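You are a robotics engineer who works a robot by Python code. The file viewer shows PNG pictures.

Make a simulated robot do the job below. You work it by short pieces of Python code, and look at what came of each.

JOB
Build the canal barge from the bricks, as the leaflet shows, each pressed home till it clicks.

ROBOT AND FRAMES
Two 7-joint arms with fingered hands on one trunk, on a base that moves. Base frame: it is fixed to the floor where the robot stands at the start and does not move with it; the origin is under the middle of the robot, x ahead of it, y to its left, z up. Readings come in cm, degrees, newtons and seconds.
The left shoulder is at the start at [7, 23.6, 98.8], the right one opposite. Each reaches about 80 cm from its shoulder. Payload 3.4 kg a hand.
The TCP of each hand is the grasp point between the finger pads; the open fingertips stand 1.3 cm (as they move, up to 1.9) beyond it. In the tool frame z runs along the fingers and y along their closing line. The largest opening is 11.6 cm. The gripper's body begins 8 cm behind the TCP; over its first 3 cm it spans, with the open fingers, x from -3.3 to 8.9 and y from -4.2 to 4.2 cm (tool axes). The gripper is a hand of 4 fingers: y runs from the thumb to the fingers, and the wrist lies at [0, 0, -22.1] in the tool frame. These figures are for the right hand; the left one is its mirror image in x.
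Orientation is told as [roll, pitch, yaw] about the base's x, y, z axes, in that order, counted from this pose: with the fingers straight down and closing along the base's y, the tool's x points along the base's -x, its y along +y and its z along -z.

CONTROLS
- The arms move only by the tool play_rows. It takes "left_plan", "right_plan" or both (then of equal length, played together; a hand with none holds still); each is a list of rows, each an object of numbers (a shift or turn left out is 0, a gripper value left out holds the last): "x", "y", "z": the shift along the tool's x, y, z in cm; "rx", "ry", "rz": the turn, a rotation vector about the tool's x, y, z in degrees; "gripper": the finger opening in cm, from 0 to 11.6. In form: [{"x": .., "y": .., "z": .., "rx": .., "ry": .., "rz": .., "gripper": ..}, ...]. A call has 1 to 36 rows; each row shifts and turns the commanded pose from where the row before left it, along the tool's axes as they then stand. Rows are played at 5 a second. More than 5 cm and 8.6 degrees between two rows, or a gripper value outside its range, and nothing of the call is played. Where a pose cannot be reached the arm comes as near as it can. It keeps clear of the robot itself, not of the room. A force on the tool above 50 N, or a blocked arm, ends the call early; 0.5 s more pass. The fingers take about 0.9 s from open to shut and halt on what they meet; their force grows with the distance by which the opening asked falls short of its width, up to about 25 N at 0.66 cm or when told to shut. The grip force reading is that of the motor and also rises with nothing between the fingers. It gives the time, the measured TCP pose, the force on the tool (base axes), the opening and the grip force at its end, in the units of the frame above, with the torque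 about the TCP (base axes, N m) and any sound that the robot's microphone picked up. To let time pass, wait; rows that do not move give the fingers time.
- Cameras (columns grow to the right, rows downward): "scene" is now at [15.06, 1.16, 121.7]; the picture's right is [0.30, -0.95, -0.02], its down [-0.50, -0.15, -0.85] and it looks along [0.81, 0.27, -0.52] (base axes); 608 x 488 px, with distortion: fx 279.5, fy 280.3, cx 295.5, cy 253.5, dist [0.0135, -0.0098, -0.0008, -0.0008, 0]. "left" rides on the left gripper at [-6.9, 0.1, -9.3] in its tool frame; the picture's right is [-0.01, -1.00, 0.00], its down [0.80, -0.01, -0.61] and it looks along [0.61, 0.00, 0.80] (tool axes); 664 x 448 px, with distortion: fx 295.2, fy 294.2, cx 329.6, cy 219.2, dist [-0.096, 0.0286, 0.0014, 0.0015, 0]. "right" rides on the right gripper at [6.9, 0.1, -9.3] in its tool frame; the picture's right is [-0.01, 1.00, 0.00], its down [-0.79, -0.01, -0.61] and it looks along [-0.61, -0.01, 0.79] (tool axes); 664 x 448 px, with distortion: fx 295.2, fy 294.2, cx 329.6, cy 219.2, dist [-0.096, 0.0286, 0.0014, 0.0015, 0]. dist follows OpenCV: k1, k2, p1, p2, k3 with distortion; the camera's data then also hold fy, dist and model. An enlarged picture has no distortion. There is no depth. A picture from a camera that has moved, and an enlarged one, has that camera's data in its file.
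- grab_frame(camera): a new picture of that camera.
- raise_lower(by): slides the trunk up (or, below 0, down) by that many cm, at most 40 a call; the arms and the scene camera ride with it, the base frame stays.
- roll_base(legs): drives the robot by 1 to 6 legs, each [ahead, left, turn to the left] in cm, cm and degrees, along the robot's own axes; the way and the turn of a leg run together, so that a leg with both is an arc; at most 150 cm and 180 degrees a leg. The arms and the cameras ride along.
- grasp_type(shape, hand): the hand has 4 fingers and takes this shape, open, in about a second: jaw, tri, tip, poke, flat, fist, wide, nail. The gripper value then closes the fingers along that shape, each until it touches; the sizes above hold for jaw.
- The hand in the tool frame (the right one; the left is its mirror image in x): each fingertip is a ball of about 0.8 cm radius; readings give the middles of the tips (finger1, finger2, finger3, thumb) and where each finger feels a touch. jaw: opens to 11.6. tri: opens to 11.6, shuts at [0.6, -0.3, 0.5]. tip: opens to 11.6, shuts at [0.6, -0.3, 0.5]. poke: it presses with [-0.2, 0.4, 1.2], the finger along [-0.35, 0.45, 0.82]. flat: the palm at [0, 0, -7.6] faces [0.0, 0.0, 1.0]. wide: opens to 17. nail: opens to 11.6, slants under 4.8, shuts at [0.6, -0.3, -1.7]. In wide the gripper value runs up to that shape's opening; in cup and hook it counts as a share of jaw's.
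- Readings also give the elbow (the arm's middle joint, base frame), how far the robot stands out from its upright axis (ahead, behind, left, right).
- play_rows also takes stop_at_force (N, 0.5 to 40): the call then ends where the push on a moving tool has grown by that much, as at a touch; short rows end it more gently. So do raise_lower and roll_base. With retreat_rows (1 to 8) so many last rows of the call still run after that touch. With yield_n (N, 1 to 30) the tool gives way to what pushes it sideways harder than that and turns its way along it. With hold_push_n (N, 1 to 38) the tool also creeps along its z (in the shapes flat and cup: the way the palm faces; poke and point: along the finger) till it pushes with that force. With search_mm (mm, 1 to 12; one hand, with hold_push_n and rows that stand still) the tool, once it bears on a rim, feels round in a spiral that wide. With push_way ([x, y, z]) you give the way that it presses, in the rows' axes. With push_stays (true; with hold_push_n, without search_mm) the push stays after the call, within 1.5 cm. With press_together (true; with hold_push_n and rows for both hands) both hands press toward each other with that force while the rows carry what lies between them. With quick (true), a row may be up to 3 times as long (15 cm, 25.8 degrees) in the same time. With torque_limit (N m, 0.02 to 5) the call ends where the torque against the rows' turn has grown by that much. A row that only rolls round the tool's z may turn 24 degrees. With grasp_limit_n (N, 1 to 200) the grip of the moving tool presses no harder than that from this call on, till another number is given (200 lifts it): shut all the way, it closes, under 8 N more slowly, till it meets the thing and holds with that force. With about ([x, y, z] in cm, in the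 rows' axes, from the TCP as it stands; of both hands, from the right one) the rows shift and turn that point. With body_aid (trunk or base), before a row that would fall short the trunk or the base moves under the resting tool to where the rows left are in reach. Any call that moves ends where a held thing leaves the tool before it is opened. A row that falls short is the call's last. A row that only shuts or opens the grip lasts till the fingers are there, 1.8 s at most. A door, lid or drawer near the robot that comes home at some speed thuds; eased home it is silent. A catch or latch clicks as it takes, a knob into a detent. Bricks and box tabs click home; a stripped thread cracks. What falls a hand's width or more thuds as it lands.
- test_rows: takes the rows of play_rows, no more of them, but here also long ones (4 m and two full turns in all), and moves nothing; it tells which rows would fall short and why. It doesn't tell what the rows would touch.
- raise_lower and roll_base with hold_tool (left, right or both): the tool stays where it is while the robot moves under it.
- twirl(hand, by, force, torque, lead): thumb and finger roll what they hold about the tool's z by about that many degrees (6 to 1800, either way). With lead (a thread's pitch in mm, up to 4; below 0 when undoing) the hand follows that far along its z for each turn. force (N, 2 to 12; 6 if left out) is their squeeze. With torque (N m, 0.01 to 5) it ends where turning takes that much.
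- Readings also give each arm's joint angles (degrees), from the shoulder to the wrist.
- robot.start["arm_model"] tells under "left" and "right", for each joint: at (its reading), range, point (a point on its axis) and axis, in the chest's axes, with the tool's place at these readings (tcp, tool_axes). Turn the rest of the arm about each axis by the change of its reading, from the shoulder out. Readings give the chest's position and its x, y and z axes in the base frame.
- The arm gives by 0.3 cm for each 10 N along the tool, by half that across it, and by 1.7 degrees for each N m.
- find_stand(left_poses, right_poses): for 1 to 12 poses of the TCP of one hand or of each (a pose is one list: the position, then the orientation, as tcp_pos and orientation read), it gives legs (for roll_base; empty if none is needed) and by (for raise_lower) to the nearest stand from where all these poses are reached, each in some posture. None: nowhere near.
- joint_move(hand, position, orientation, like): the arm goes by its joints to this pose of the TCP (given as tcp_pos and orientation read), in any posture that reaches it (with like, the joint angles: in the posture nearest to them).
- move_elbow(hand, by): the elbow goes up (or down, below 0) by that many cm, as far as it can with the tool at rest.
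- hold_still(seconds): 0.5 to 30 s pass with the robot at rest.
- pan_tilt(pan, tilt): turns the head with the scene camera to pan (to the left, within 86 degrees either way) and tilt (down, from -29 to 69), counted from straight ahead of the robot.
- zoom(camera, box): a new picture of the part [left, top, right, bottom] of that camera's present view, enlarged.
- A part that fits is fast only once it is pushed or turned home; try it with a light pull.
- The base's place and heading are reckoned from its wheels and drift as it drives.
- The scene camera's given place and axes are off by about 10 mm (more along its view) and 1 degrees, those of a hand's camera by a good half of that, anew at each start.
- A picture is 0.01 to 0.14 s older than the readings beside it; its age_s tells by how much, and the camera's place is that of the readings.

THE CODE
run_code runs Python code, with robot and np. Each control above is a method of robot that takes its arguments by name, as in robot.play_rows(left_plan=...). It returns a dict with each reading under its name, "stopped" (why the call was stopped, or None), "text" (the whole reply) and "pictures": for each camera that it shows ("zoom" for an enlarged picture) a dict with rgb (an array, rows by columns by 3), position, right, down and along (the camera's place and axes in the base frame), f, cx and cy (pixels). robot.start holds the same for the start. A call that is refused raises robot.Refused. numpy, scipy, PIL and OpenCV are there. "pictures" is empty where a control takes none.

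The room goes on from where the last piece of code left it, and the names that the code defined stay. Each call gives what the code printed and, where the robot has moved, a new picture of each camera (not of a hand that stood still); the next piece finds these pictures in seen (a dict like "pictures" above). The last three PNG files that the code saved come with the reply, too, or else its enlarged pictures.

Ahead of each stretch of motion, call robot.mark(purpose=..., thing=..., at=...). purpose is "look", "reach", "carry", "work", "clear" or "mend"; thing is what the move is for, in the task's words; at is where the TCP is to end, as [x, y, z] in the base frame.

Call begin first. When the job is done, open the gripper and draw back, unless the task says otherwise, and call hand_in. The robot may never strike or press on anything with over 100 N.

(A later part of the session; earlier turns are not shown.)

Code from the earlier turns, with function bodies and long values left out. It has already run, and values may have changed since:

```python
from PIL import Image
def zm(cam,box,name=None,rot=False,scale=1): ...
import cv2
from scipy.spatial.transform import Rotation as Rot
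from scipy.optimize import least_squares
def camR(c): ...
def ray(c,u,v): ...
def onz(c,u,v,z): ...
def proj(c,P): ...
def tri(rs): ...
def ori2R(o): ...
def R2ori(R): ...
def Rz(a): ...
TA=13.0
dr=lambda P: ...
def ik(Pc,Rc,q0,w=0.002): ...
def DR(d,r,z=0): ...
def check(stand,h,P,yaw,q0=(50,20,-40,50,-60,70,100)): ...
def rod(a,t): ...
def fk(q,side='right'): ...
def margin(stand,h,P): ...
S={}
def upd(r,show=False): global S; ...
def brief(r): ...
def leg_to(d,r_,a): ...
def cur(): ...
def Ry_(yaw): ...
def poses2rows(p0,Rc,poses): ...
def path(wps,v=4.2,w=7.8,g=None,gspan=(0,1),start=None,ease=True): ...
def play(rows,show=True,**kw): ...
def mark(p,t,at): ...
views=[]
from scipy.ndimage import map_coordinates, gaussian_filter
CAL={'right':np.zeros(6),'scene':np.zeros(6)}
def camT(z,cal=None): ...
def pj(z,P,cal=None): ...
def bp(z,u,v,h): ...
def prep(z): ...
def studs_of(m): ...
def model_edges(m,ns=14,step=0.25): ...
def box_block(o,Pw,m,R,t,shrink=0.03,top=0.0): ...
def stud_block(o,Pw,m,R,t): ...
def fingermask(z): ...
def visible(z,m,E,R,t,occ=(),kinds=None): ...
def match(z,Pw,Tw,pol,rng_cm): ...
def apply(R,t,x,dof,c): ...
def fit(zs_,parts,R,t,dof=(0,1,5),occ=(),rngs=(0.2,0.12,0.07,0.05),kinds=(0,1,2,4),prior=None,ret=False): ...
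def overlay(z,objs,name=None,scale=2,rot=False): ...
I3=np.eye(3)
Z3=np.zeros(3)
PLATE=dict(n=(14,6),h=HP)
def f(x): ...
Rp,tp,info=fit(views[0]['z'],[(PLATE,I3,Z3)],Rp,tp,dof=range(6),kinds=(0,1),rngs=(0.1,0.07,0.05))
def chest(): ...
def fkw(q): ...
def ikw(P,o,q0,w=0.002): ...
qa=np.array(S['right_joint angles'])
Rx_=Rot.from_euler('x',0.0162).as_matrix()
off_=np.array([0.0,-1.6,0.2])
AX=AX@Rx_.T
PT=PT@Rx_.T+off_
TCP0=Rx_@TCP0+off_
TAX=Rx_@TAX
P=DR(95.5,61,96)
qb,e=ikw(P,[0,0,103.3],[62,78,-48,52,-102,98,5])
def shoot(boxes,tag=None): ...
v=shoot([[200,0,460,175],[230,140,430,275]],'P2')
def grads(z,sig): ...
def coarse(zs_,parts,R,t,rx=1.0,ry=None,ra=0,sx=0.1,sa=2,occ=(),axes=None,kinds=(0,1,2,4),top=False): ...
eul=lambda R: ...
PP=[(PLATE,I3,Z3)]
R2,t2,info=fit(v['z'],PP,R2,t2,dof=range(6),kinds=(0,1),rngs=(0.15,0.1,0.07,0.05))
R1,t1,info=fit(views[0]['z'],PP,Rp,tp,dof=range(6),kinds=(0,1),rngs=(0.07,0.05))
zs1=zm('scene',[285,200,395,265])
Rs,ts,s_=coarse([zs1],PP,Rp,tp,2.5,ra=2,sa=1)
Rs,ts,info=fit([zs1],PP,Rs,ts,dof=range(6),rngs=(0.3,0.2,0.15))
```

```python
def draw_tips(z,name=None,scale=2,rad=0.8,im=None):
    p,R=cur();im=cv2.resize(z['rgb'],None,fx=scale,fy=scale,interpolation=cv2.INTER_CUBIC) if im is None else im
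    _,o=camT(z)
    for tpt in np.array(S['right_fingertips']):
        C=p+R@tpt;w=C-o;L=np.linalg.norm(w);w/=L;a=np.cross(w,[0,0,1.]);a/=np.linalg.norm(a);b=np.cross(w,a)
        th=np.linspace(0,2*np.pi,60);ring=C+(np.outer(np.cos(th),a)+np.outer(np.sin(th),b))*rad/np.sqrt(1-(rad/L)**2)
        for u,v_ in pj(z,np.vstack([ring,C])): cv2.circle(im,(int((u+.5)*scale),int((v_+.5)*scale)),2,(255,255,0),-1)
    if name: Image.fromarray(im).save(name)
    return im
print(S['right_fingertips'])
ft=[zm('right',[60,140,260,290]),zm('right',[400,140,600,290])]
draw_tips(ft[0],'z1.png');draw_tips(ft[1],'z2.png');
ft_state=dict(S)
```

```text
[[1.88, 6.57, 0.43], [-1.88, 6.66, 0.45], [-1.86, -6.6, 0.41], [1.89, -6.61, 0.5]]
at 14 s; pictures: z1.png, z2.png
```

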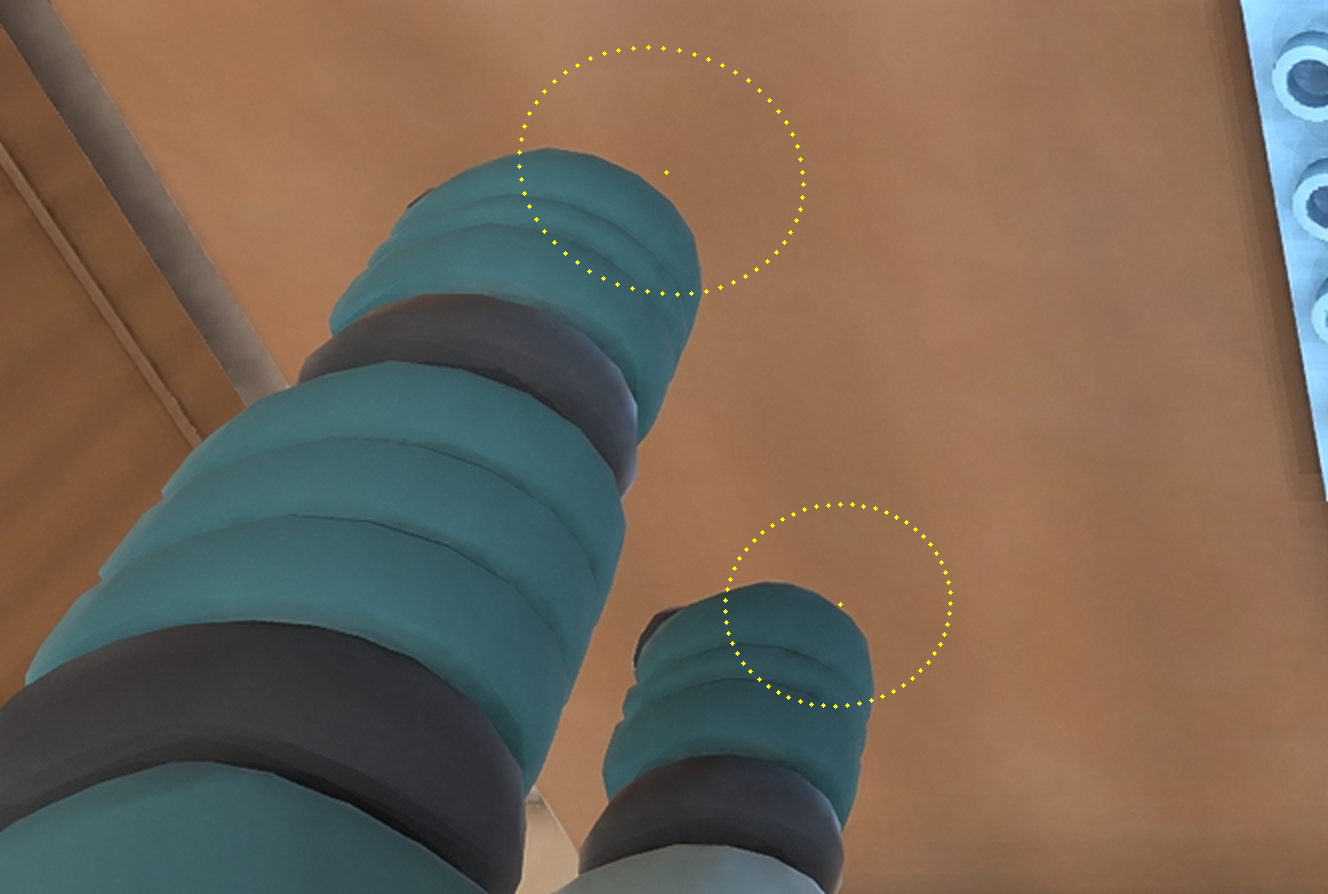

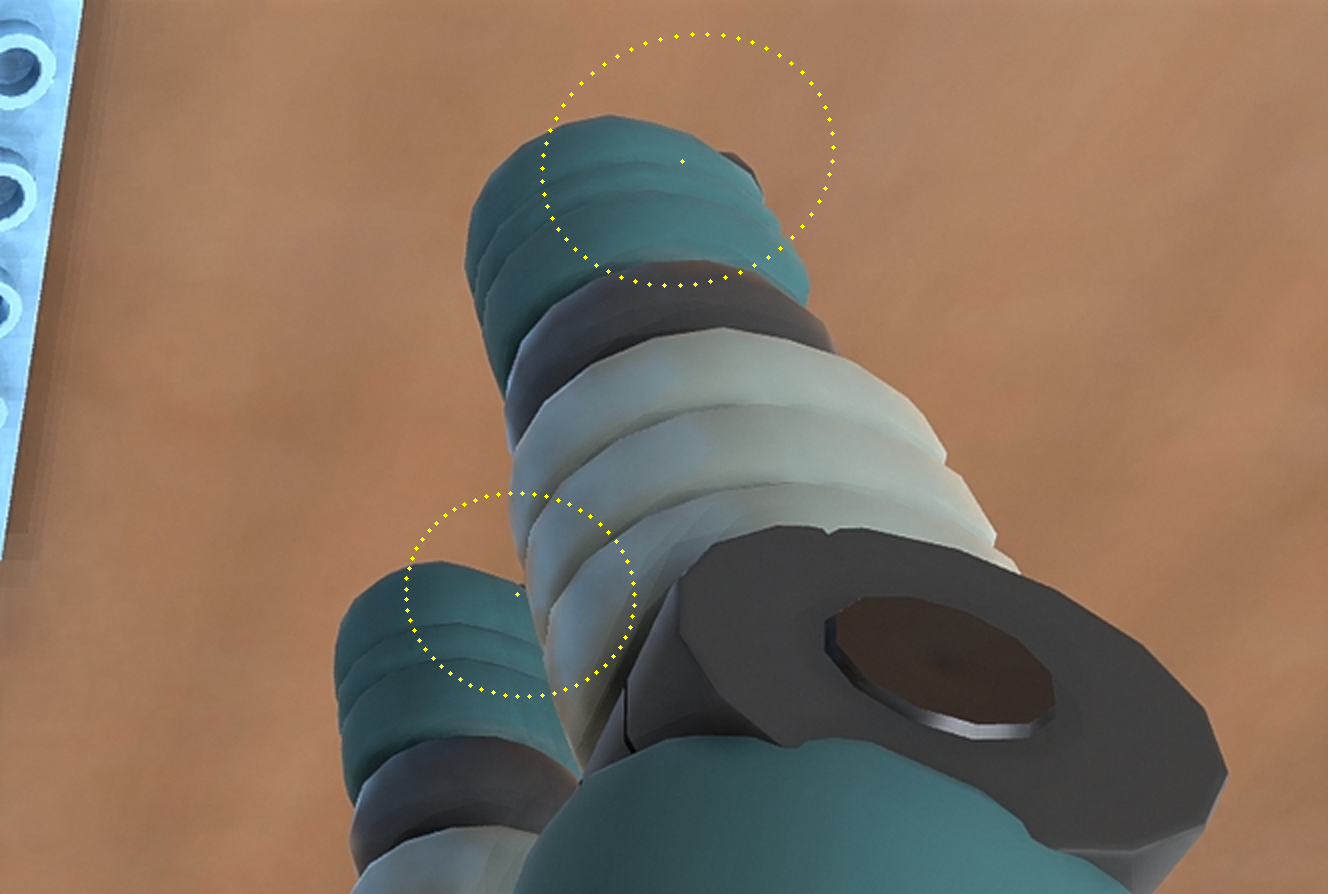

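```python
def rel_obs(zs_,R,t):
    Rc,o=camT(zs_[0]);return dict(z={k:zs_[0][k] for k in('position','right','down','along')},R=Rc@R,t=Rc@(t-o))
def from_obs(ob,cal=None):
    Rc,o=camT(ob['z'],cal);return Rc.T@ob['R'],o+Rc.T@ob['t']
calobs=[dict(rel_obs(views[0]['z'],R1,t1),grp=0),dict(rel_obs(views[1]['z'],R2,t2),grp=0)]
p_,R_=cur();T_=np.array(S['right_fingertips'])
tipobs=[(ft[0],p_+R_@T_[3],(565,273)),(ft[0],p_+R_@T_[2],(762,682)),(ft[1],p_+R_@T_[0],(606,242)),(ft[1],p_+R_@T_[1],(446,662))]
def calib(wt=1.0,sig=0.08):
    G=sorted({o['grp'] for o in calobs});x0=list(CAL['right'])+[86.5]
    for g in G:
        R,t=from_obs([o for o in calobs if o['grp']==g][0]);x0+=[t[0],t[1],eul(R)[2]]
    def res(x):
        e=[x[:3]/0.6,x[3:6]/0.6]
        for o in calobs:
            k=7+3*G.index(o['grp']);R,t=from_obs(o,x[:6])
            e+=[(t-[x[k],x[k+1],x[6]])/sig,Rot.from_matrix(R@Rz(x[k+2]).T).as_rotvec(degrees=True)/0.2]
        for z,C,uv in tipobs:
            e.append((pj(z,C,x[:6])[0]-((np.array(uv)+.5)/2-.5))/(z['f']/12)/0.07*wt)
        return np.concatenate(e)
    s=least_squares(res,x0,loss='soft_l1');return s
s=calib();print(s.x.round(2));print(s.fun.round(1))
s0=calib(0.01);print(s0.x.round(2));print(s0.fun.round(1))
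CAL['right']=s.x[:6].copy();ZT=s.x[6];tp=np.array([s.x[7],s.x[8],ZT]);Rp=Rz(s.x[9]);print(dr(tp))
```

```text
[ 5.6000e-01 -5.6000e-01  1.0000e-01  1.1000e-01  1.0000e-01  2.8000e-01
  8.6040e+01  1.0632e+02 -3.8400e+01 -7.6810e+01]
[ 0.9 -0.9  0.2  0.2  0.2  0.5  0.1 -0.4 -0.6 -0.3 -0.  -0.2 -0.1  0.4
  0.6  0.4  0.2  0.2  0.2 -1.  -0.2  0.2 -0.6  0.3  0.4  0.4]
[ 4.9000e-01 -3.7000e-01 -2.5000e-01  1.3000e-01  2.5000e-01  3.0000e-02
  8.6440e+01  1.0638e+02 -3.8440e+01 -7.6520e+01]
[ 0.8 -0.6 -0.4  0.2  0.4  0.   0.1 -0.1 -0.5 -0.5 -0.1 -0.2 -0.1  0.1
  0.5  0.3  0.   0.2  0.  -0.   0.  -0.  -0.  -0.  -0.  -0. ]
(95.0, 61.3)
at 14 s; pictures: none, as the robot has not moved
```

```python
np.set_printoptions(suppress=True,precision=3)
G=np.array([tp[0],tp[1],ZT+1.3]);mark('reach','blue base plate',G)
yw=eul(Rp)[2]+180
rows=path([(G+[0,0,1.0],yw)],v=2.5,g=11.0)
print(robot.test_rows(right_plan=rows)['text'].split('\n')[0])
play(rows);print(S['right_fingertips'])
v=shoot([[190,0,470,190],[220,170,440,320]],'P3')
R3,t3,info=fit(v['z'],PP,Rp,tp,dof=range(6),kinds=(0,1),rngs=(0.25,0.15,0.1,0.07,0.05));print(t3,eul(R3),info)
```

```text
every row is in reach
stopped: None | time_s: 16.4 | tcp_pos: [106.31, -38.42, 88.37] | orientation: [-0.1, 0.0, 103.2] | contact_force: [-0.9, -0.1, 1.2] | wrist_torque: [0.03, 0.0, -0.01] | finger_gap: 10.85 | grip_force: 0.0 | joint angles: [57.9, 80.6, -52.9, 53.0, -97.3, 91.1, 3.9]
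  extra: {"right joints allow a turn about the tool's z of": [170.0, -170.0]}
[[1.89, 6.15, 0.42], [-1.9, 6.17, 0.33], [-1.98, -6.18, 0.38], [1.92, -6.37, 0.41]]
[106.328 -38.466  86.093] [ -0.06   0.04 -76.79] {'n': 1409, 'N': 1584, 'rms': 0.0046, 'inl': 0.89, 'bias': {0: -0.001, 1: 0.008}}
at 16 s; pictures: scene, right, 046_zoom.png, 047_zoom.png
```

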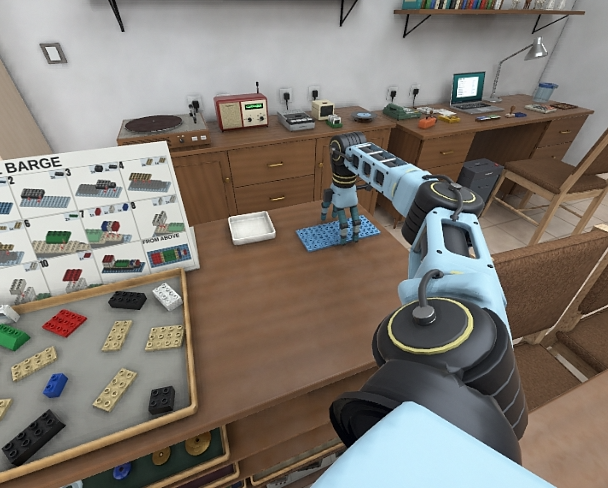

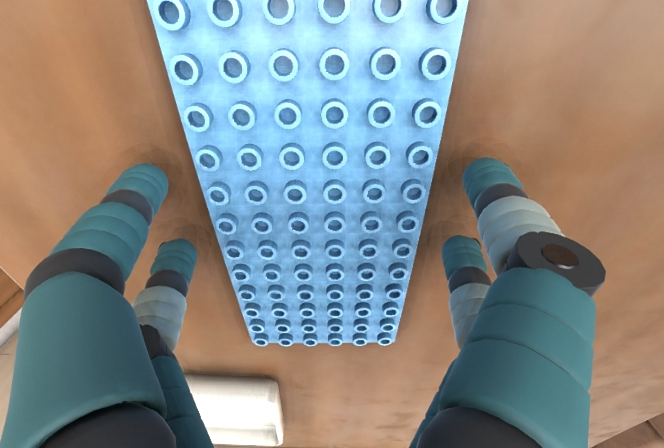

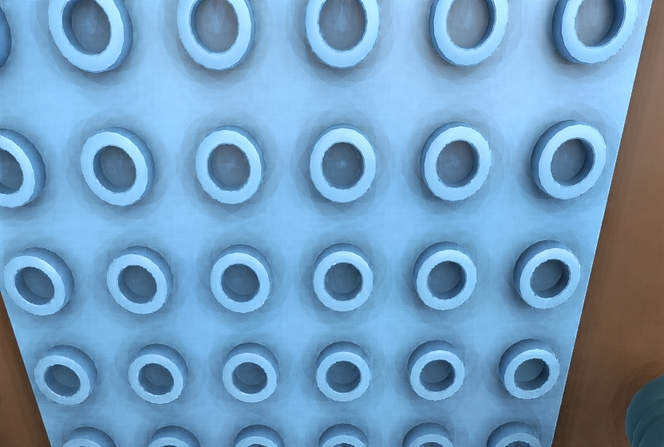

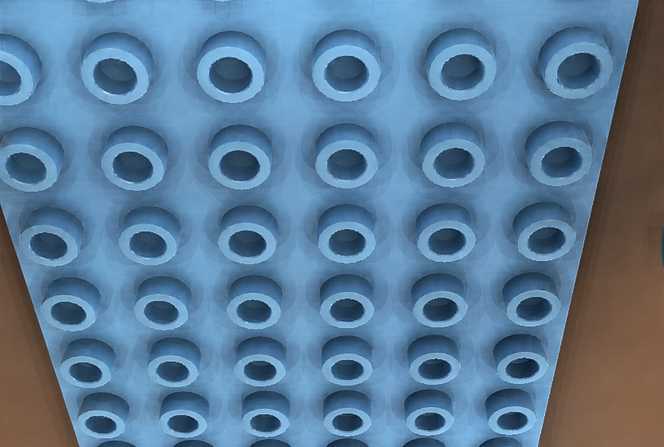

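```python
calobs.append(dict(rel_obs(v['z'],R3,t3),grp=0))
play([dict(z=0.5),dict(z=0.25),dict(z=0.2),dict(z=0.15),dict(z=0.15),dict(z=0.15),dict(z=0.15)],stop_at_force=2.5)
print(S['right_fingertips'])
```

```text
stopped: stopped in row 7 (right hand): the force on the tool changed by as much as was asked; the commanded pose now lies on the row's line, as far along as the tool got | time_s: 18.4 | tcp_pos: [106.34, -38.32, 87.12] | orientation: [0.0, -0.1, 103.2] | contact_force: [1.0, 0.1, 1.7] | wrist_torque: [-0.03, 0.02, 0.01] | finger_gap: 10.86 | grip_force: 0.1 | joint angles: [56.5, 80.2, -53.3, 52.5, -96.5, 89.5, 3.9]
  extra: {'right_touch': [[1.88, 6.34, 1.22], [-1.83, 6.33, 1.26], [-1.83, -6.35, 1.2], [1.89, -6.3, 1.17]], "right joints allow a turn about the tool's z of": [170.0, -170.0], 'stopped in row 7 (right hand)': "the force on the tool changed by as much as was asked; the commanded pose now lies on the row's line, as far along as the tool got"}
[[1.93, 6.3, 0.36], [-1.92, 6.31, 0.45], [-1.92, -6.34, 0.44], [1.92, -6.37, 0.41]]
at 18 s; pictures: scene, right
```

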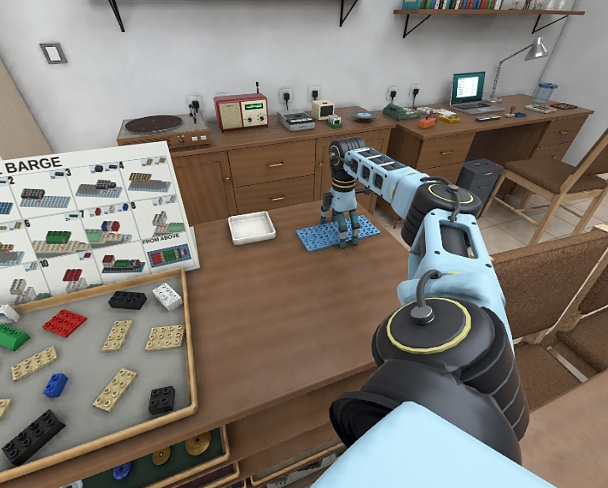

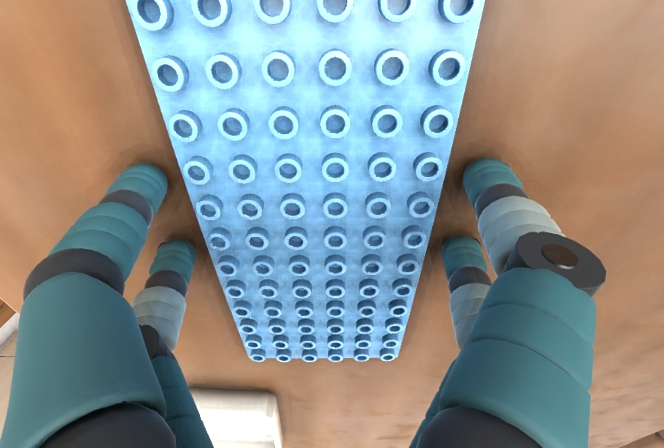

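```python
play([dict(z=-0.05,gripper=9.9),dict(gripper=8.6)],grasp_limit_n=12)
print(S['right_fingertips'])
mark('carry','blue base plate',DR(68.5,33,87.2))
play([dict(z=-0.3),dict(z=-0.6),dict(z=-1.0),dict(z=-1.0)],stop_at_force=6)
print(S['right_fingertips'])
v=shoot([[190,0,470,190],[220,170,440,320]],'P4')
R4,t4,info=fit(v['z'],PP,Rp,t3+[0,0,2.8],dof=range(6),kinds=(0,1),rngs=(0.3,0.25,0.15,0.1,0.07,0.05));print(t4,eul(R4),info)
zm('scene',[285,190,395,265],'z1.png',scale=2);
```

```text
stopped: None | time_s: 19.3 | tcp_pos: [106.18, -38.3, 87.31] | orientation: [0.0, -0.1, 103.2] | contact_force: [-0.9, 0.3, 3.7] | wrist_torque: [0.02, -0.04, 0.0] | finger_gap: 9.36 | grip_force: 12.1 | joint angles: [56.6, 80.2, -53.3, 52.5, -96.6, 89.6, 3.8]
  extra: {'right_touch': [[1.97, 4.9, 0.77], [-1.9, 4.77, 0.74], [-1.96, -4.9, 0.7], [1.9, -4.67, 0.59]], "right joints allow a turn about the tool's z of": [170.0, -170.0]}
[[1.87, 5.39, 0.62], [-1.83, 5.28, 0.52], [-1.83, -5.28, 0.62], [1.94, -5.24, 0.52]]
stopped: None | time_s: 21.0 | tcp_pos: [106.33, -38.34, 89.99] | orientation: [-0.1, -0.2, 103.2] | contact_force: [-0.2, -0.3, -0.2] | wrist_torque: [-0.01, -0.01, 0.0] | finger_gap: 9.35 | grip_force: 11.9 | joint angles: [60.1, 80.5, -51.8, 53.2, -99.1, 94.0, 4.0]
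  extra: {'right_touch': [[1.94, 4.78, 0.7], [-1.91, 4.94, 0.72], [-1.96, -4.66, 0.68], [1.88, -4.79, 0.74]], "right joints allow a turn about the tool's z of": [170.0, -170.0]}
[[1.87, 5.39, 0.62], [-1.89, 5.29, 0.62], [-1.83, -5.28, 0.62], [1.94, -5.24, 0.52]]
[106.265 -38.506  88.73 ] [ -0.04  -0.13 -76.91] {'n': 1278, 'N': 1398, 'rms': 0.0044, 'inl': 0.91, 'bias': {0: -0.001, 1: 0.009}}
at 21 s; pictures: scene, right, z1.png
```

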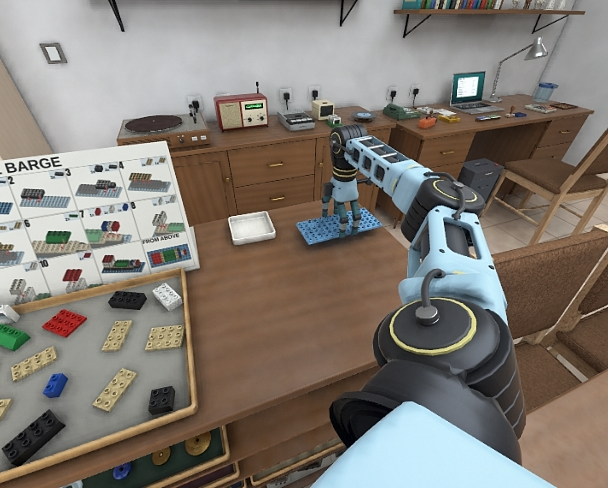

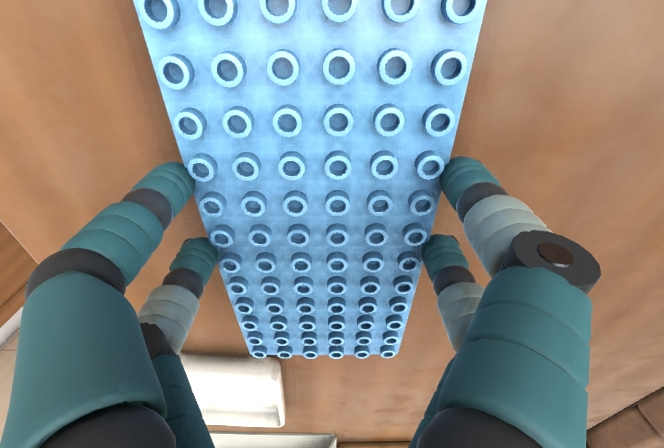

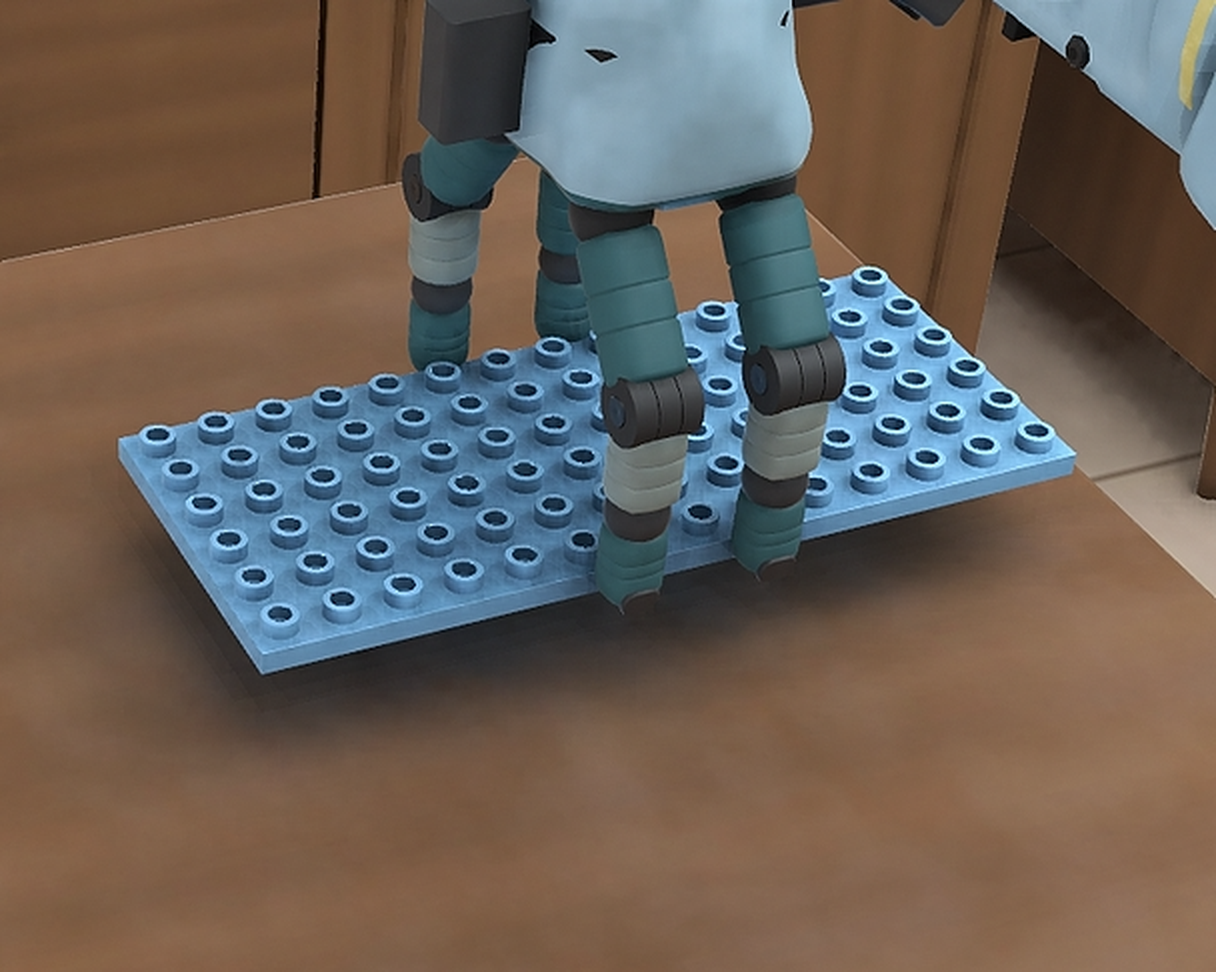

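```python
x,y,h=S['robot x, y, heading'];Wst=(26,-19,12)
tgt=DR(70,34.5,90.5);rel=Rz(-(TA+Wst[2]))@(tgt-DR(*Wst[:2]));Pn=Rz(h)@rel+[x,y,0];ywn=103+h-(TA+Wst[2]);print(dr(Pn),ywn)
rows=path([(Pn,ywn)],v=3,w=5)
tt=robot.test_rows(right_plan=rows)['text'].split('\n')[0];print(tt)
if 'every row' in tt:
    play(rows)
    L=leg_to(*Wst);print(L)
    upd(robot.roll_base(legs=[L]),True)
    print(S['robot x, y, heading'],dr(np.r_[S['robot x, y, heading'][:2],0]),dr(S['right_tcp_pos']))
    upd(robot.pan_tilt(pan=-35,tilt=52))
```

```text
(85.5, 60.1) 124.30000000000001
every row is in reach
stopped: stopped in row 6 (right hand): the held thing left the tool; the commanded pose is now the measured one | time_s: 22.9 | tcp_pos: [97.28, -39.38, 90.55] | orientation: [0.0, 0.2, 123.5] | contact_force: [0.1, -0.1, -0.6] | wrist_torque: [0.0, 0.01, -0.01] | finger_gap: 8.65 | grip_force: 0.0 | joint angles: [50.7, 106.8, -61.0, 88.8, -79.5, 81.2, -2.9]
  extra: {"right joints allow a turn about the tool's z of": [170.0, -170.0], 'stopped in row 6 (right hand)': 'the held thing left the tool; the commanded pose is now the measured one'}
[18.365062631016993, 41.63714636047923, -21.299999999999997]
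stopped: None | time_s: 26.2 | tcp_pos: [75.93, -17.2, 90.6] | orientation: [0.0, 0.4, 102.5] | contact_force: [-0.4, -0.4, -0.5] | wrist_torque: [-0.01, -0.01, 0.03] | finger_gap: 8.72 | grip_force: 0.0 | joint angles: [50.5, 106.5, -61.6, 88.4, -79.5, 80.5, -3.3]
[20.28, 24.91, 25.1] (25.4, -19.7) (70.1, 33.8)
at 27 s; pictures: scene, right, left
```

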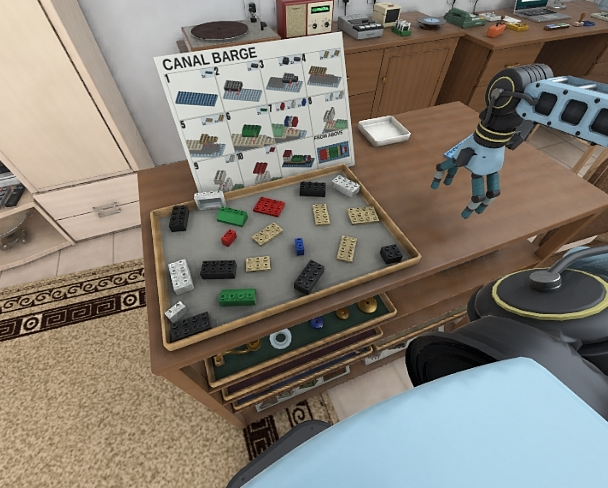

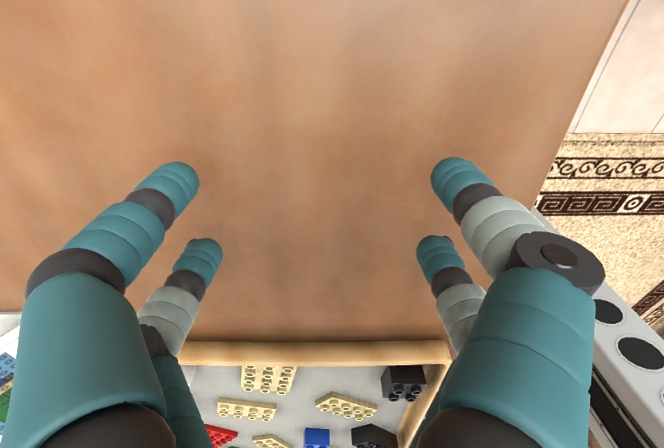

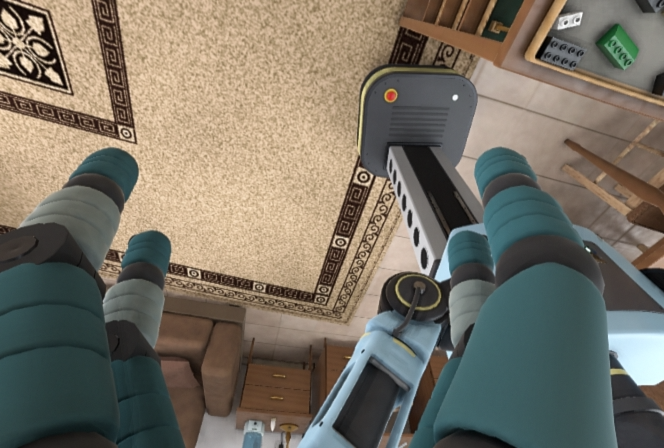

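```python
class Halt(Exception): pass
def play(rows,show=True,ok=False,**kw):
    for i in range(0,len(rows),36):
        r=upd(robot.play_rows(right_plan=rows[i:i+36],**kw))
        short=[k for k in r if 'out of reach' in k]
        if r['stopped'] or short: break
    if show or r['stopped'] or short: brief(r)
    if short or (r['stopped'] and (not ok or 'left the tool' in r['stopped'])): raise Halt(str(r['stopped']))
    return r
def brief(r):
    keys=['stopped','time_s','right_tcp_pos','right_orientation','right_contact_force','right_wrist_torque','right_finger_gap','right_grip_force','right_joint angles']
    print(' | '.join(f"{k.replace('right_','').replace('contact_','').replace('wrist_','')}: {r.get(k)}" for k in keys if r.get(k) is not None))
    known=set(robot.start.keys())
    ex={k:v for k,v in r.items() if k not in known and 'allow a turn' not in k and not k.startswith('stopped')}
    if ex: print('    ',ex)
z=zm('scene',[420,100,560,212],'z1.png',scale=2)
print(dr(onz(seen['scene'],441,152,87)))
```

```text
(88.9, 48.1)
at 27 s; pictures: z1.png
```

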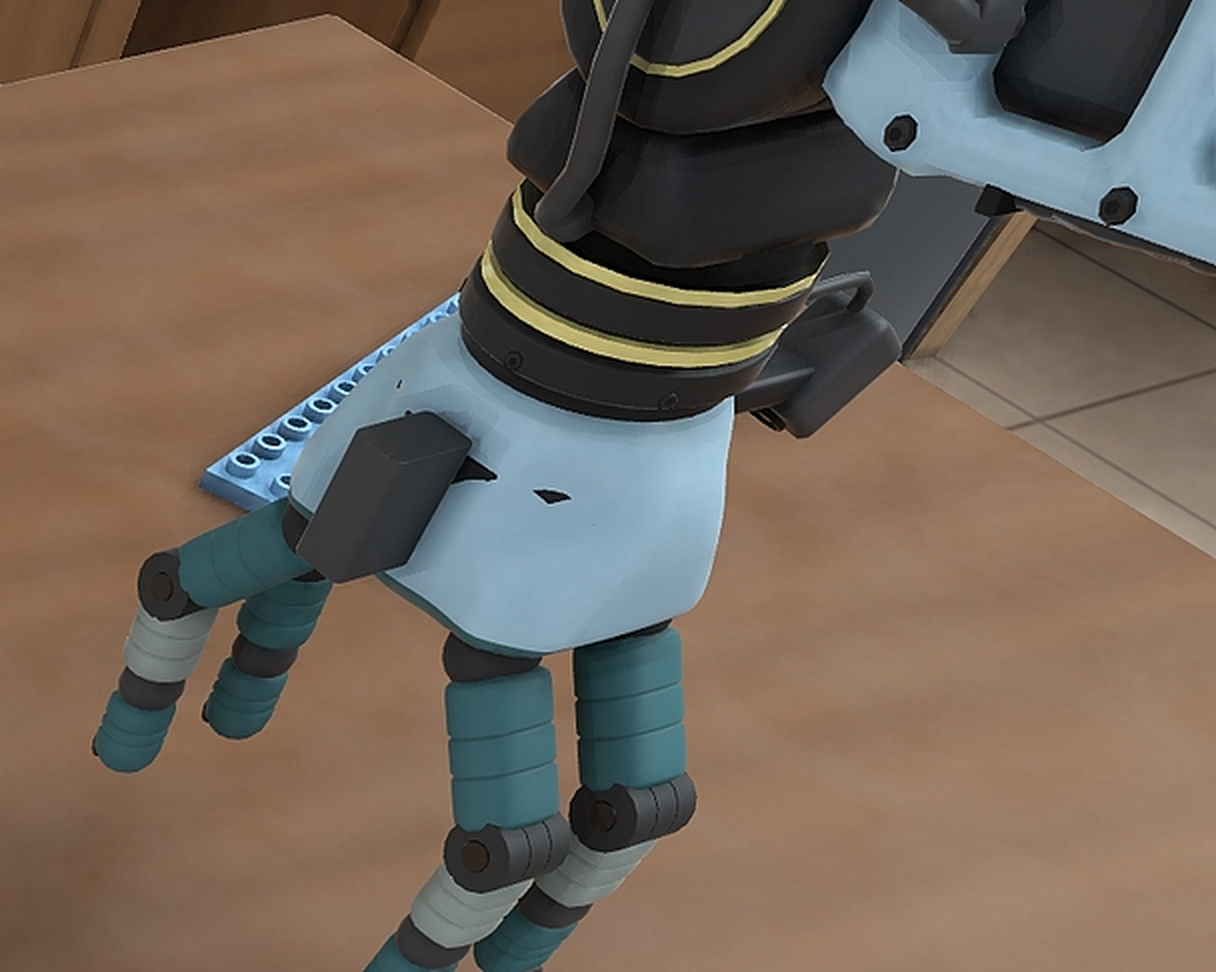

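```python
Mst=(25.5,12,22)
for P in [DR(86.7,57.4,87.3),DR(70,31.6,87.3),DR(70,31.6,96)]: print(check(Mst,14,P,110,q0=(50,100,-60,80,-80,80,0)))
mark('mend','blue base plate',DR(86.7,57.4,87.3))
L=leg_to(*Mst);print(L)
upd(robot.roll_base(legs=[L]),True)
print(S['robot x, y, heading'],dr(np.r_[S['robot x, y, heading'][:2],0]),dr(S['right_tcp_pos']))
```

```text
(array([ 57.,  83., -58.,  64., -93.,  87.,  -5.]), np.float64(0.0), array([ 67., -42., 111.]))
(array([ 51.,  91., -59., 131., -95.,  84.,  56.]), np.float64(0.0), array([ 65., -44., 113.]))
(array([ 60.,  90., -50., 131., -83.,  98.,  56.]), np.float64(0.0), array([ 65., -44., 113.]))
[-9.169925396149331, -30.398648836671573, 9.899999999999999]
time_s: 30.5 | tcp_pos: [89.65, -39.08, 90.61] | orientation: [0.0, 0.4, 112.2] | force: [-0.3, -0.3, -0.2] | torque: [0.05, 0.04, 0.02] | finger_gap: 8.73 | grip_force: 0.2 | joint angles: [50.9, 108.2, -60.2, 92.6, -80.2, 81.5, -0.1]
[28.18, -6.44, 35.0] (26.0, 12.6) (78.6, 58.2)
at 31 s; pictures: scene, right, left
```

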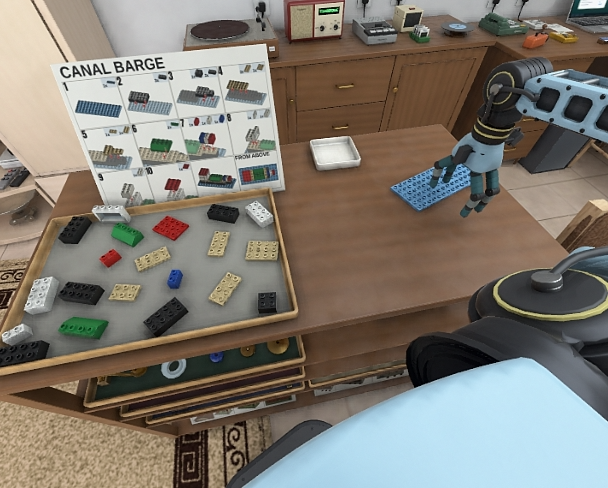

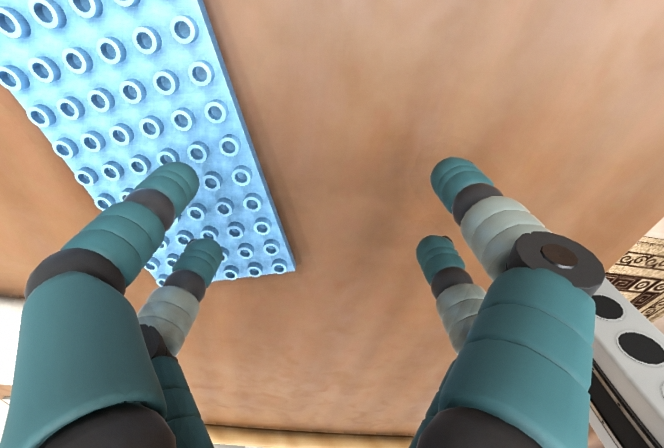

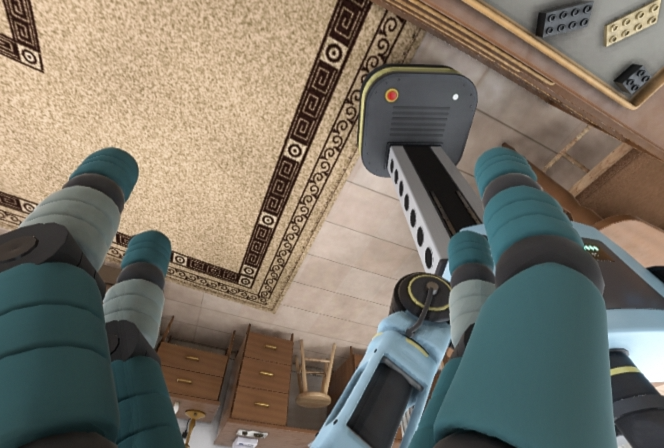

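```python
ZT=85.92
def calib(wt=1.0,sig=0.08):
    G=sorted({o['grp'] for o in calobs});x0=list(CAL['right'])+[ZT]
    for g in G:
        R,t=from_obs([o for o in calobs if o['grp']==g][0]);x0+=[t[0],t[1],eul(R)[2]]
    def res(x):
        e=[x[:3]/0.6,x[3:6]/0.6,[(x[6]-85.92)/0.03]]
        for o in calobs:
            k=7+3*G.index(o['grp']);R,t=from_obs(o,x[:6])
            e+=[(t-[x[k],x[k+1],x[6]])/sig,Rot.from_matrix(R@Rz(x[k+2]).T).as_rotvec(degrees=True)/0.2]
        for z,C,uv in tipobs:
            e.append((pj(z,C,x[:6])[0]-((np.array(uv)+.5)/2-.5))/(z['f']/12)/0.1*wt)
        return np.concatenate(e)
    return least_squares(res,x0,loss='soft_l1')
s=calib();print(s.x.round(2),s.fun.round(1));CAL['right']=s.x[:6].copy()
def bp0(cam,u,v,h):
    c=seen[cam];o,w=ray(c,u,v);Rg=camR(c);q=Rg@w;R,o=camT(dict(c,cam=cam));w=R.T@q;return o+w*(h-o[2])/w[2]
A=bp0('right',278,267,ZT+1.04);B=bp0('right',182,28,ZT+1.04);print(np.linalg.norm(B-A)/1.6)
ex=(B-A)/np.linalg.norm(B-A);a=np.degrees(np.arctan2(ex[1],ex[0]));Rp=Rz(a);tp=A-Rp@[-6.5*1.6,-2.5*1.6,1.04]
v=shoot([[20,0,280,175],[130,170,310,290]],'M1')
Rp,tp,s_=coarse(v['z'],PP,Rp,tp,0.4,ra=2,sa=1)
R1,t1,info=fit(v['z'],PP,Rp,tp,dof=range(6),kinds=(0,1),rngs=(0.15,0.1,0.07,0.05));print(t1,dr(t1),eul(R1),info)
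overlay(v['z'][1],[(PLATE,R1,t1)],'z1.png');
```

```text
[  0.55  -0.59   0.18   0.14   0.09   0.27  85.93 106.33 -38.42 -76.8 ] [ 0.9 -1.   0.3  0.2  0.2  0.5  0.5  0.2 -0.3 -0.3 -0.5  0.  -0.2 -0.1
  0.8  0.9  0.2  0.1  0.2 -0.  -0.4  1.  -0.   0.2  0.1 -0.4 -0.5 -0.5
  0.5  0.1  0.4  0.7  0.7]
7.973142322116898
[ 98.788 -39.25   85.946] (87.4, 60.5) [ -0.09   0.07 -57.75] {'n': 959, 'N': 1197, 'rms': 0.0045, 'inl': 0.8, 'bias': {0: -0.0, 1: 0.009}}
at 31 s; pictures: z1.png
```

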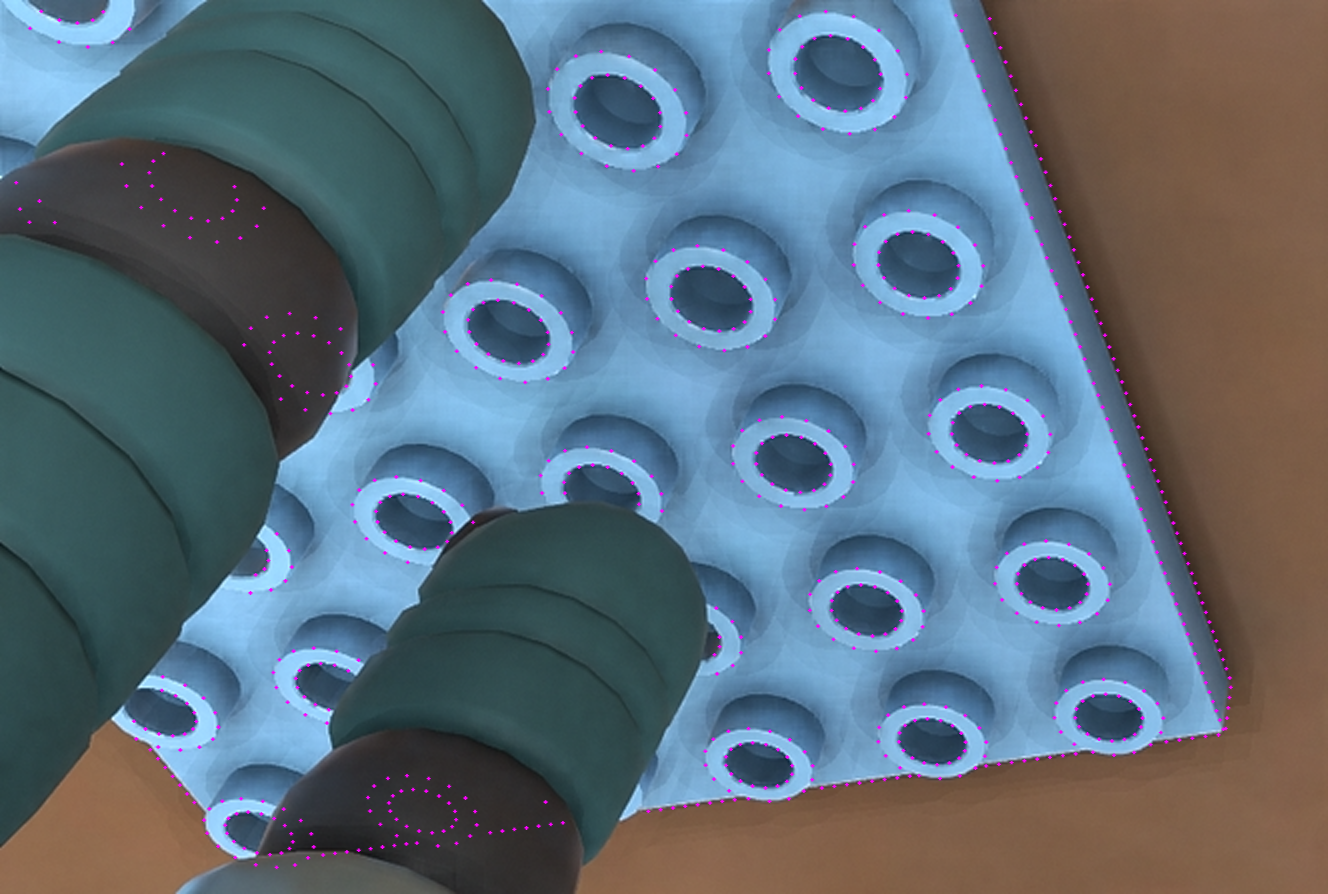

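```python
calobs.append(dict(rel_obs(v['z'],R1,t1),grp=1));RM,tM=R1,t1
sets=[(v['z'],R1,t1)]
for vv,ob in zip(views[:3],calobs[:3]): sets.append((vv['z'],)+from_obs(ob))
sets.append(([zs1],Rs,ts))
rowsA=[];rhs=[]
for zs_,R,t in sets:
    R,t,_=fit(zs_,PP,R,t,dof=range(6),kinds=(0,1),rngs=(0.07,0.05))
    E=model_edges(PLATE,step=0.15)
    for z in zs_:
        for kd in (2,3):
            ok=visible(z,PLATE,E,R,t,(),(kd,))
            for nrm in ([1,0,0],[-1,0,0],[0,1,0],[0,-1,0]):
                nrm=np.array(nrm,float);k=ok&((E['N1']@nrm>.9)|(E['N2']@nrm>.9))
                if k.sum()<15: continue
                Pw=E['P'][k]@R.T+t;q,n,w,sc_=match(z,Pw,E['T'][k]@R.T,E['pol'][k],0.08)
                g=w>.5
                if g.sum()<10: continue
                u0=pj(z,Pw);e=((q-u0)*n).sum(1)/sc_;jn=((pj(z,Pw+R@nrm*.01)-u0)*n).sum(1)/sc_*100;jz=((pj(z,Pw+R[:,2]*.01)-u0)*n).sum(1)/sc_*100
                rowsA.append([np.median(jn[g]),np.median(jz[g])*(kd==2),np.median(jz[g])*(kd==3)]);rhs.append(np.median(e[g]))
rowsA=np.array(rowsA);rhs=np.array(rhs)
s=least_squares(lambda x:rowsA@x-rhs,np.zeros(3),loss='cauchy',f_scale=0.01);print('outward, top up, bottom up',s.x);print(np.c_[rowsA,rhs,s.fun])
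```

```text
outward, top up, bottom up [-0.006 -0.017  0.045]
[[ 1.079 -0.391 -0.    -0.008  0.009]
 [ 1.137 -0.    -0.393 -0.025  0.001]
 [ 0.773  0.79   0.    -0.017 -0.001]
 [ 0.974 -0.353 -0.    -0.007  0.007]
 [ 0.993 -0.    -0.343 -0.019 -0.002]
 [ 1.169  0.     0.     0.016 -0.023]
 [-1.011 -0.79  -0.    -0.     0.019]
 [ 1.163 -0.524 -0.     0.007 -0.005]
 [ 1.143 -0.    -0.504 -0.033  0.004]
 [-2.21  -1.708 -0.     0.053 -0.012]
 [-1.109 -0.867 -0.     0.004  0.017]
 [ 1.222 -0.551 -0.     0.003 -0.   ]
 [ 1.179 -0.    -0.52  -0.033  0.003]
 [-1.104 -0.296 -0.     0.008  0.003]
 [ 1.106  0.29   0.    -0.011 -0.   ]
 [ 0.724  0.725  0.    -0.014 -0.002]
 [-1.008 -0.27  -0.     0.009  0.002]
 [ 1.019  0.267  0.    -0.009 -0.001]
 [-1.074 -0.562 -0.     0.02  -0.004]
 [ 1.12   0.443  0.    -0.02   0.006]
 [-1.044 -0.547 -0.     0.019 -0.004]
 [ 1.018  0.403  0.    -0.017  0.004]
 [-0.779 -0.743 -0.     0.008  0.009]
 [ 0.901 -0.437 -0.     0.01  -0.008]
 [-0.623 -0.803 -0.    -0.001  0.018]
 [ 0.688 -0.749 -0.     0.011 -0.002]
 [-0.905  0.     0.433  0.006  0.019]
 [ 0.7   -0.    -0.753 -0.036 -0.002]]
at 31 s; pictures: none, as the robot has not moved
```

```python
def tested(rows):
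    for_=robot.test_rows(right_plan=rows[:36])['text']
    if 'every row is in reach' not in for_: print(for_); raise Halt('reach')
    return rows
G=tM+RM@[-2.0,0,0];G[2]=ZT+1.3;yw=eul(RM)[2]+180
mark('mend','blue base plate',G)
play(tested(path([(G+[-1.0,0,2.9],yw),(G+[0,0,2.0],yw),(G+[0,0,.45],yw)],v=2.5,w=5,g=11.0)))
play([dict(z=0.2),dict(z=0.15),dict(z=0.15),dict(z=0.1)],stop_at_force=2.5,ok=True)
play([dict(gripper=9.9),dict(gripper=8.6)],grasp_limit_n=7)
print(S['right_fingertips'])
v=shoot([[190,0,470,190],[220,170,440,320]],'M2')
R4,t4,info=fit(v['z'],PP,RM,tM,dof=range(6),kinds=(0,1),rngs=(0.3,0.25,0.15,0.1,0.07,0.05));print(t4,eul(R4),info)
p_,R_=cur();print(R_.T@(t4-p_))
```

```text
time_s: 32.2 | tcp_pos: [97.54, -37.45, 87.58] | orientation: [0.4, -0.3, 122.1] | force: [0.4, 0.2, -0.2] | torque: [-0.02, -0.04, -0.03] | finger_gap: 11.12 | grip_force: 0.1 | joint angles: [51.6, 85.2, -51.0, 66.5, -93.7, 89.4, -16.7]
stopped: stopped in row 4 (right hand): the force on the tool changed by as much as was asked; the commanded pose now lies on the row's line, as far along as the tool got | time_s: 34.2 | tcp_pos: [97.62, -37.61, 87.23] | orientation: [0.3, -0.3, 122.1] | force: [0.3, 0.4, 0.7] | torque: [-0.02, 0.0, -0.01] | finger_gap: 10.89 | grip_force: 0.1 | joint angles: [51.1, 85.2, -51.2, 66.3, -93.5, 88.7, -16.9]
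     {'right_touch': [[1.85, 6.25, 1.2], None, [-1.91, -6.29, 1.22], None]}
time_s: 35.3 | tcp_pos: [97.7, -37.6, 87.25] | orientation: [0.3, -0.3, 122.1] | force: [-0.2, 0.3, 1.5] | torque: [0.02, 0.01, -0.01] | finger_gap: 9.44 | grip_force: 6.7 | joint angles: [51.2, 85.2, -51.2, 66.3, -93.5, 88.8, -16.9]
     {'left_mean force': [-0.04, -0.2, 0.06], 'right_mean force': [0.15, 0.02, 1.62], 'right_touch': [[1.94, 4.86, 0.64], [-1.84, 4.79, 0.75], [-1.89, -4.79, 0.65], [1.92, -4.85, 0.57]]}
[[1.87, 5.3, 0.52], [-1.86, 5.41, 0.58], [-1.92, -5.37, 0.55], [1.9, -5.43, 0.52]]
[ 98.787 -39.263  85.952] [ -0.     0.04 -57.46] {'n': 1191, 'N': 1299, 'rms': 0.0045, 'inl': 0.91, 'bias': {0: -0.001, 1: 0.009}}
[ 1.993 -0.044  1.288]
at 35 s; pictures: scene, right, 071_zoom.png, 072_zoom.png
```

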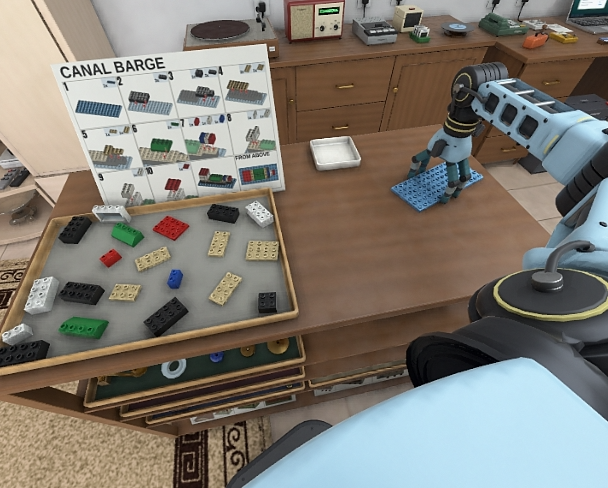

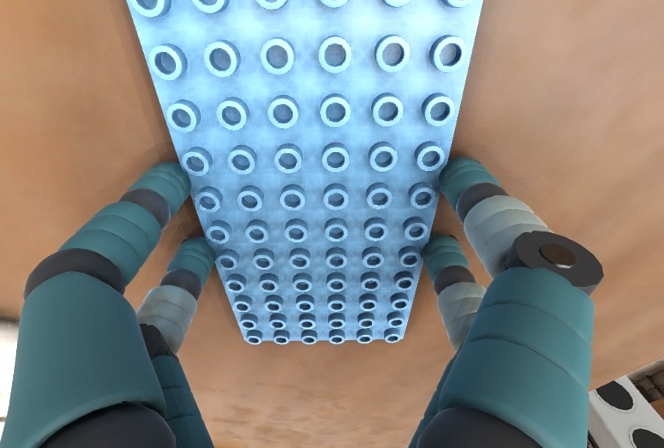

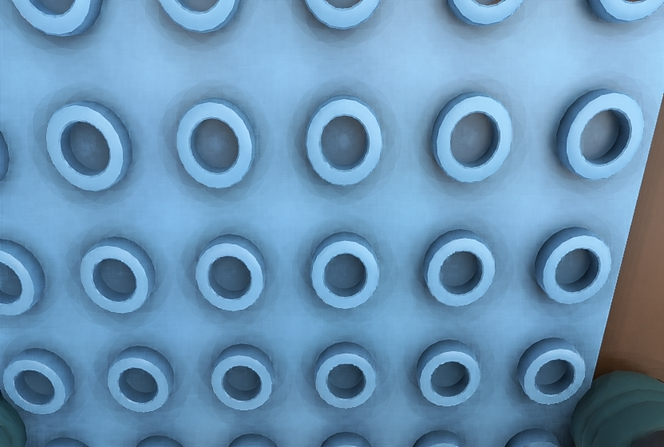

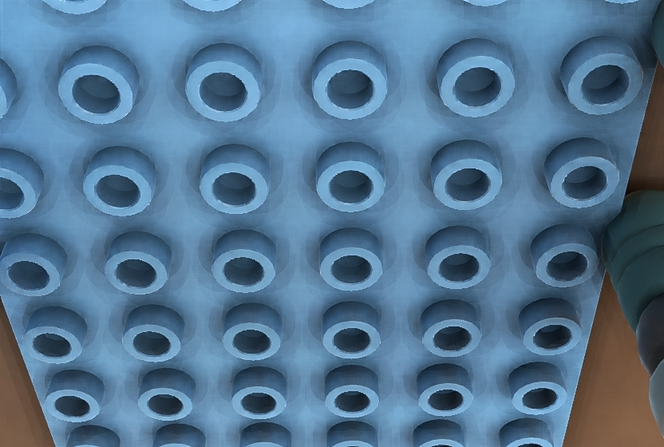

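```python
G=DR(70,32.5,87.42);mark('carry','blue base plate',G)
p_,R_=cur();inh=(R_.T@R4,R_.T@(t4-p_))
rows=tested([dict(z=-0.15)]+path([(G,103)],v=2.2,w=4,start=(p_+[0,0,.15],R_)))
play(rows);print(S['right_fingertips'])
v=shoot([[190,0,470,190],[220,170,440,320]],'M3')
p_,R_=cur()
R4,t4,info=fit(v['z'],PP,R_@inh[0],p_+R_@inh[1],dof=range(6),kinds=(0,1),rngs=(0.3,0.25,0.15,0.1,0.07,0.05));print(t4,dr(t4),eul(R4),info)
print(R_.T@(t4-p_))
```

```text
time_s: 39.2 | tcp_pos: [75.29, -15.99, 87.47] | orientation: [-0.7, 0.2, 103.2] | force: [0.8, -0.9, 2.4] | torque: [-0.02, 0.06, 0.02] | finger_gap: 9.38 | grip_force: 7.0 | joint angles: [43.3, 93.4, -49.7, 134.2, -94.1, 84.2, 64.0]
     {'right_touch': [[1.9, 4.72, 0.76], [-1.82, 4.93, 0.69], [-1.92, -4.8, 0.81], [1.93, -4.87, 0.79]]}
[[1.87, 5.3, 0.52], [-1.91, 5.3, 0.49], [-1.92, -5.37, 0.55], [1.9, -5.43, 0.52]]
[ 75.74  -17.852  86.206] (69.8, 34.4) [ -0.38   1.57 -75.91] {'n': 195, 'N': 1306, 'rms': 0.0129, 'inl': 0.11, 'bias': {0: -0.0, 1: -0.001}}
[1.911 0.003 1.271]
at 39 s; pictures: scene, right, 076_zoom.png, 077_zoom.png
```

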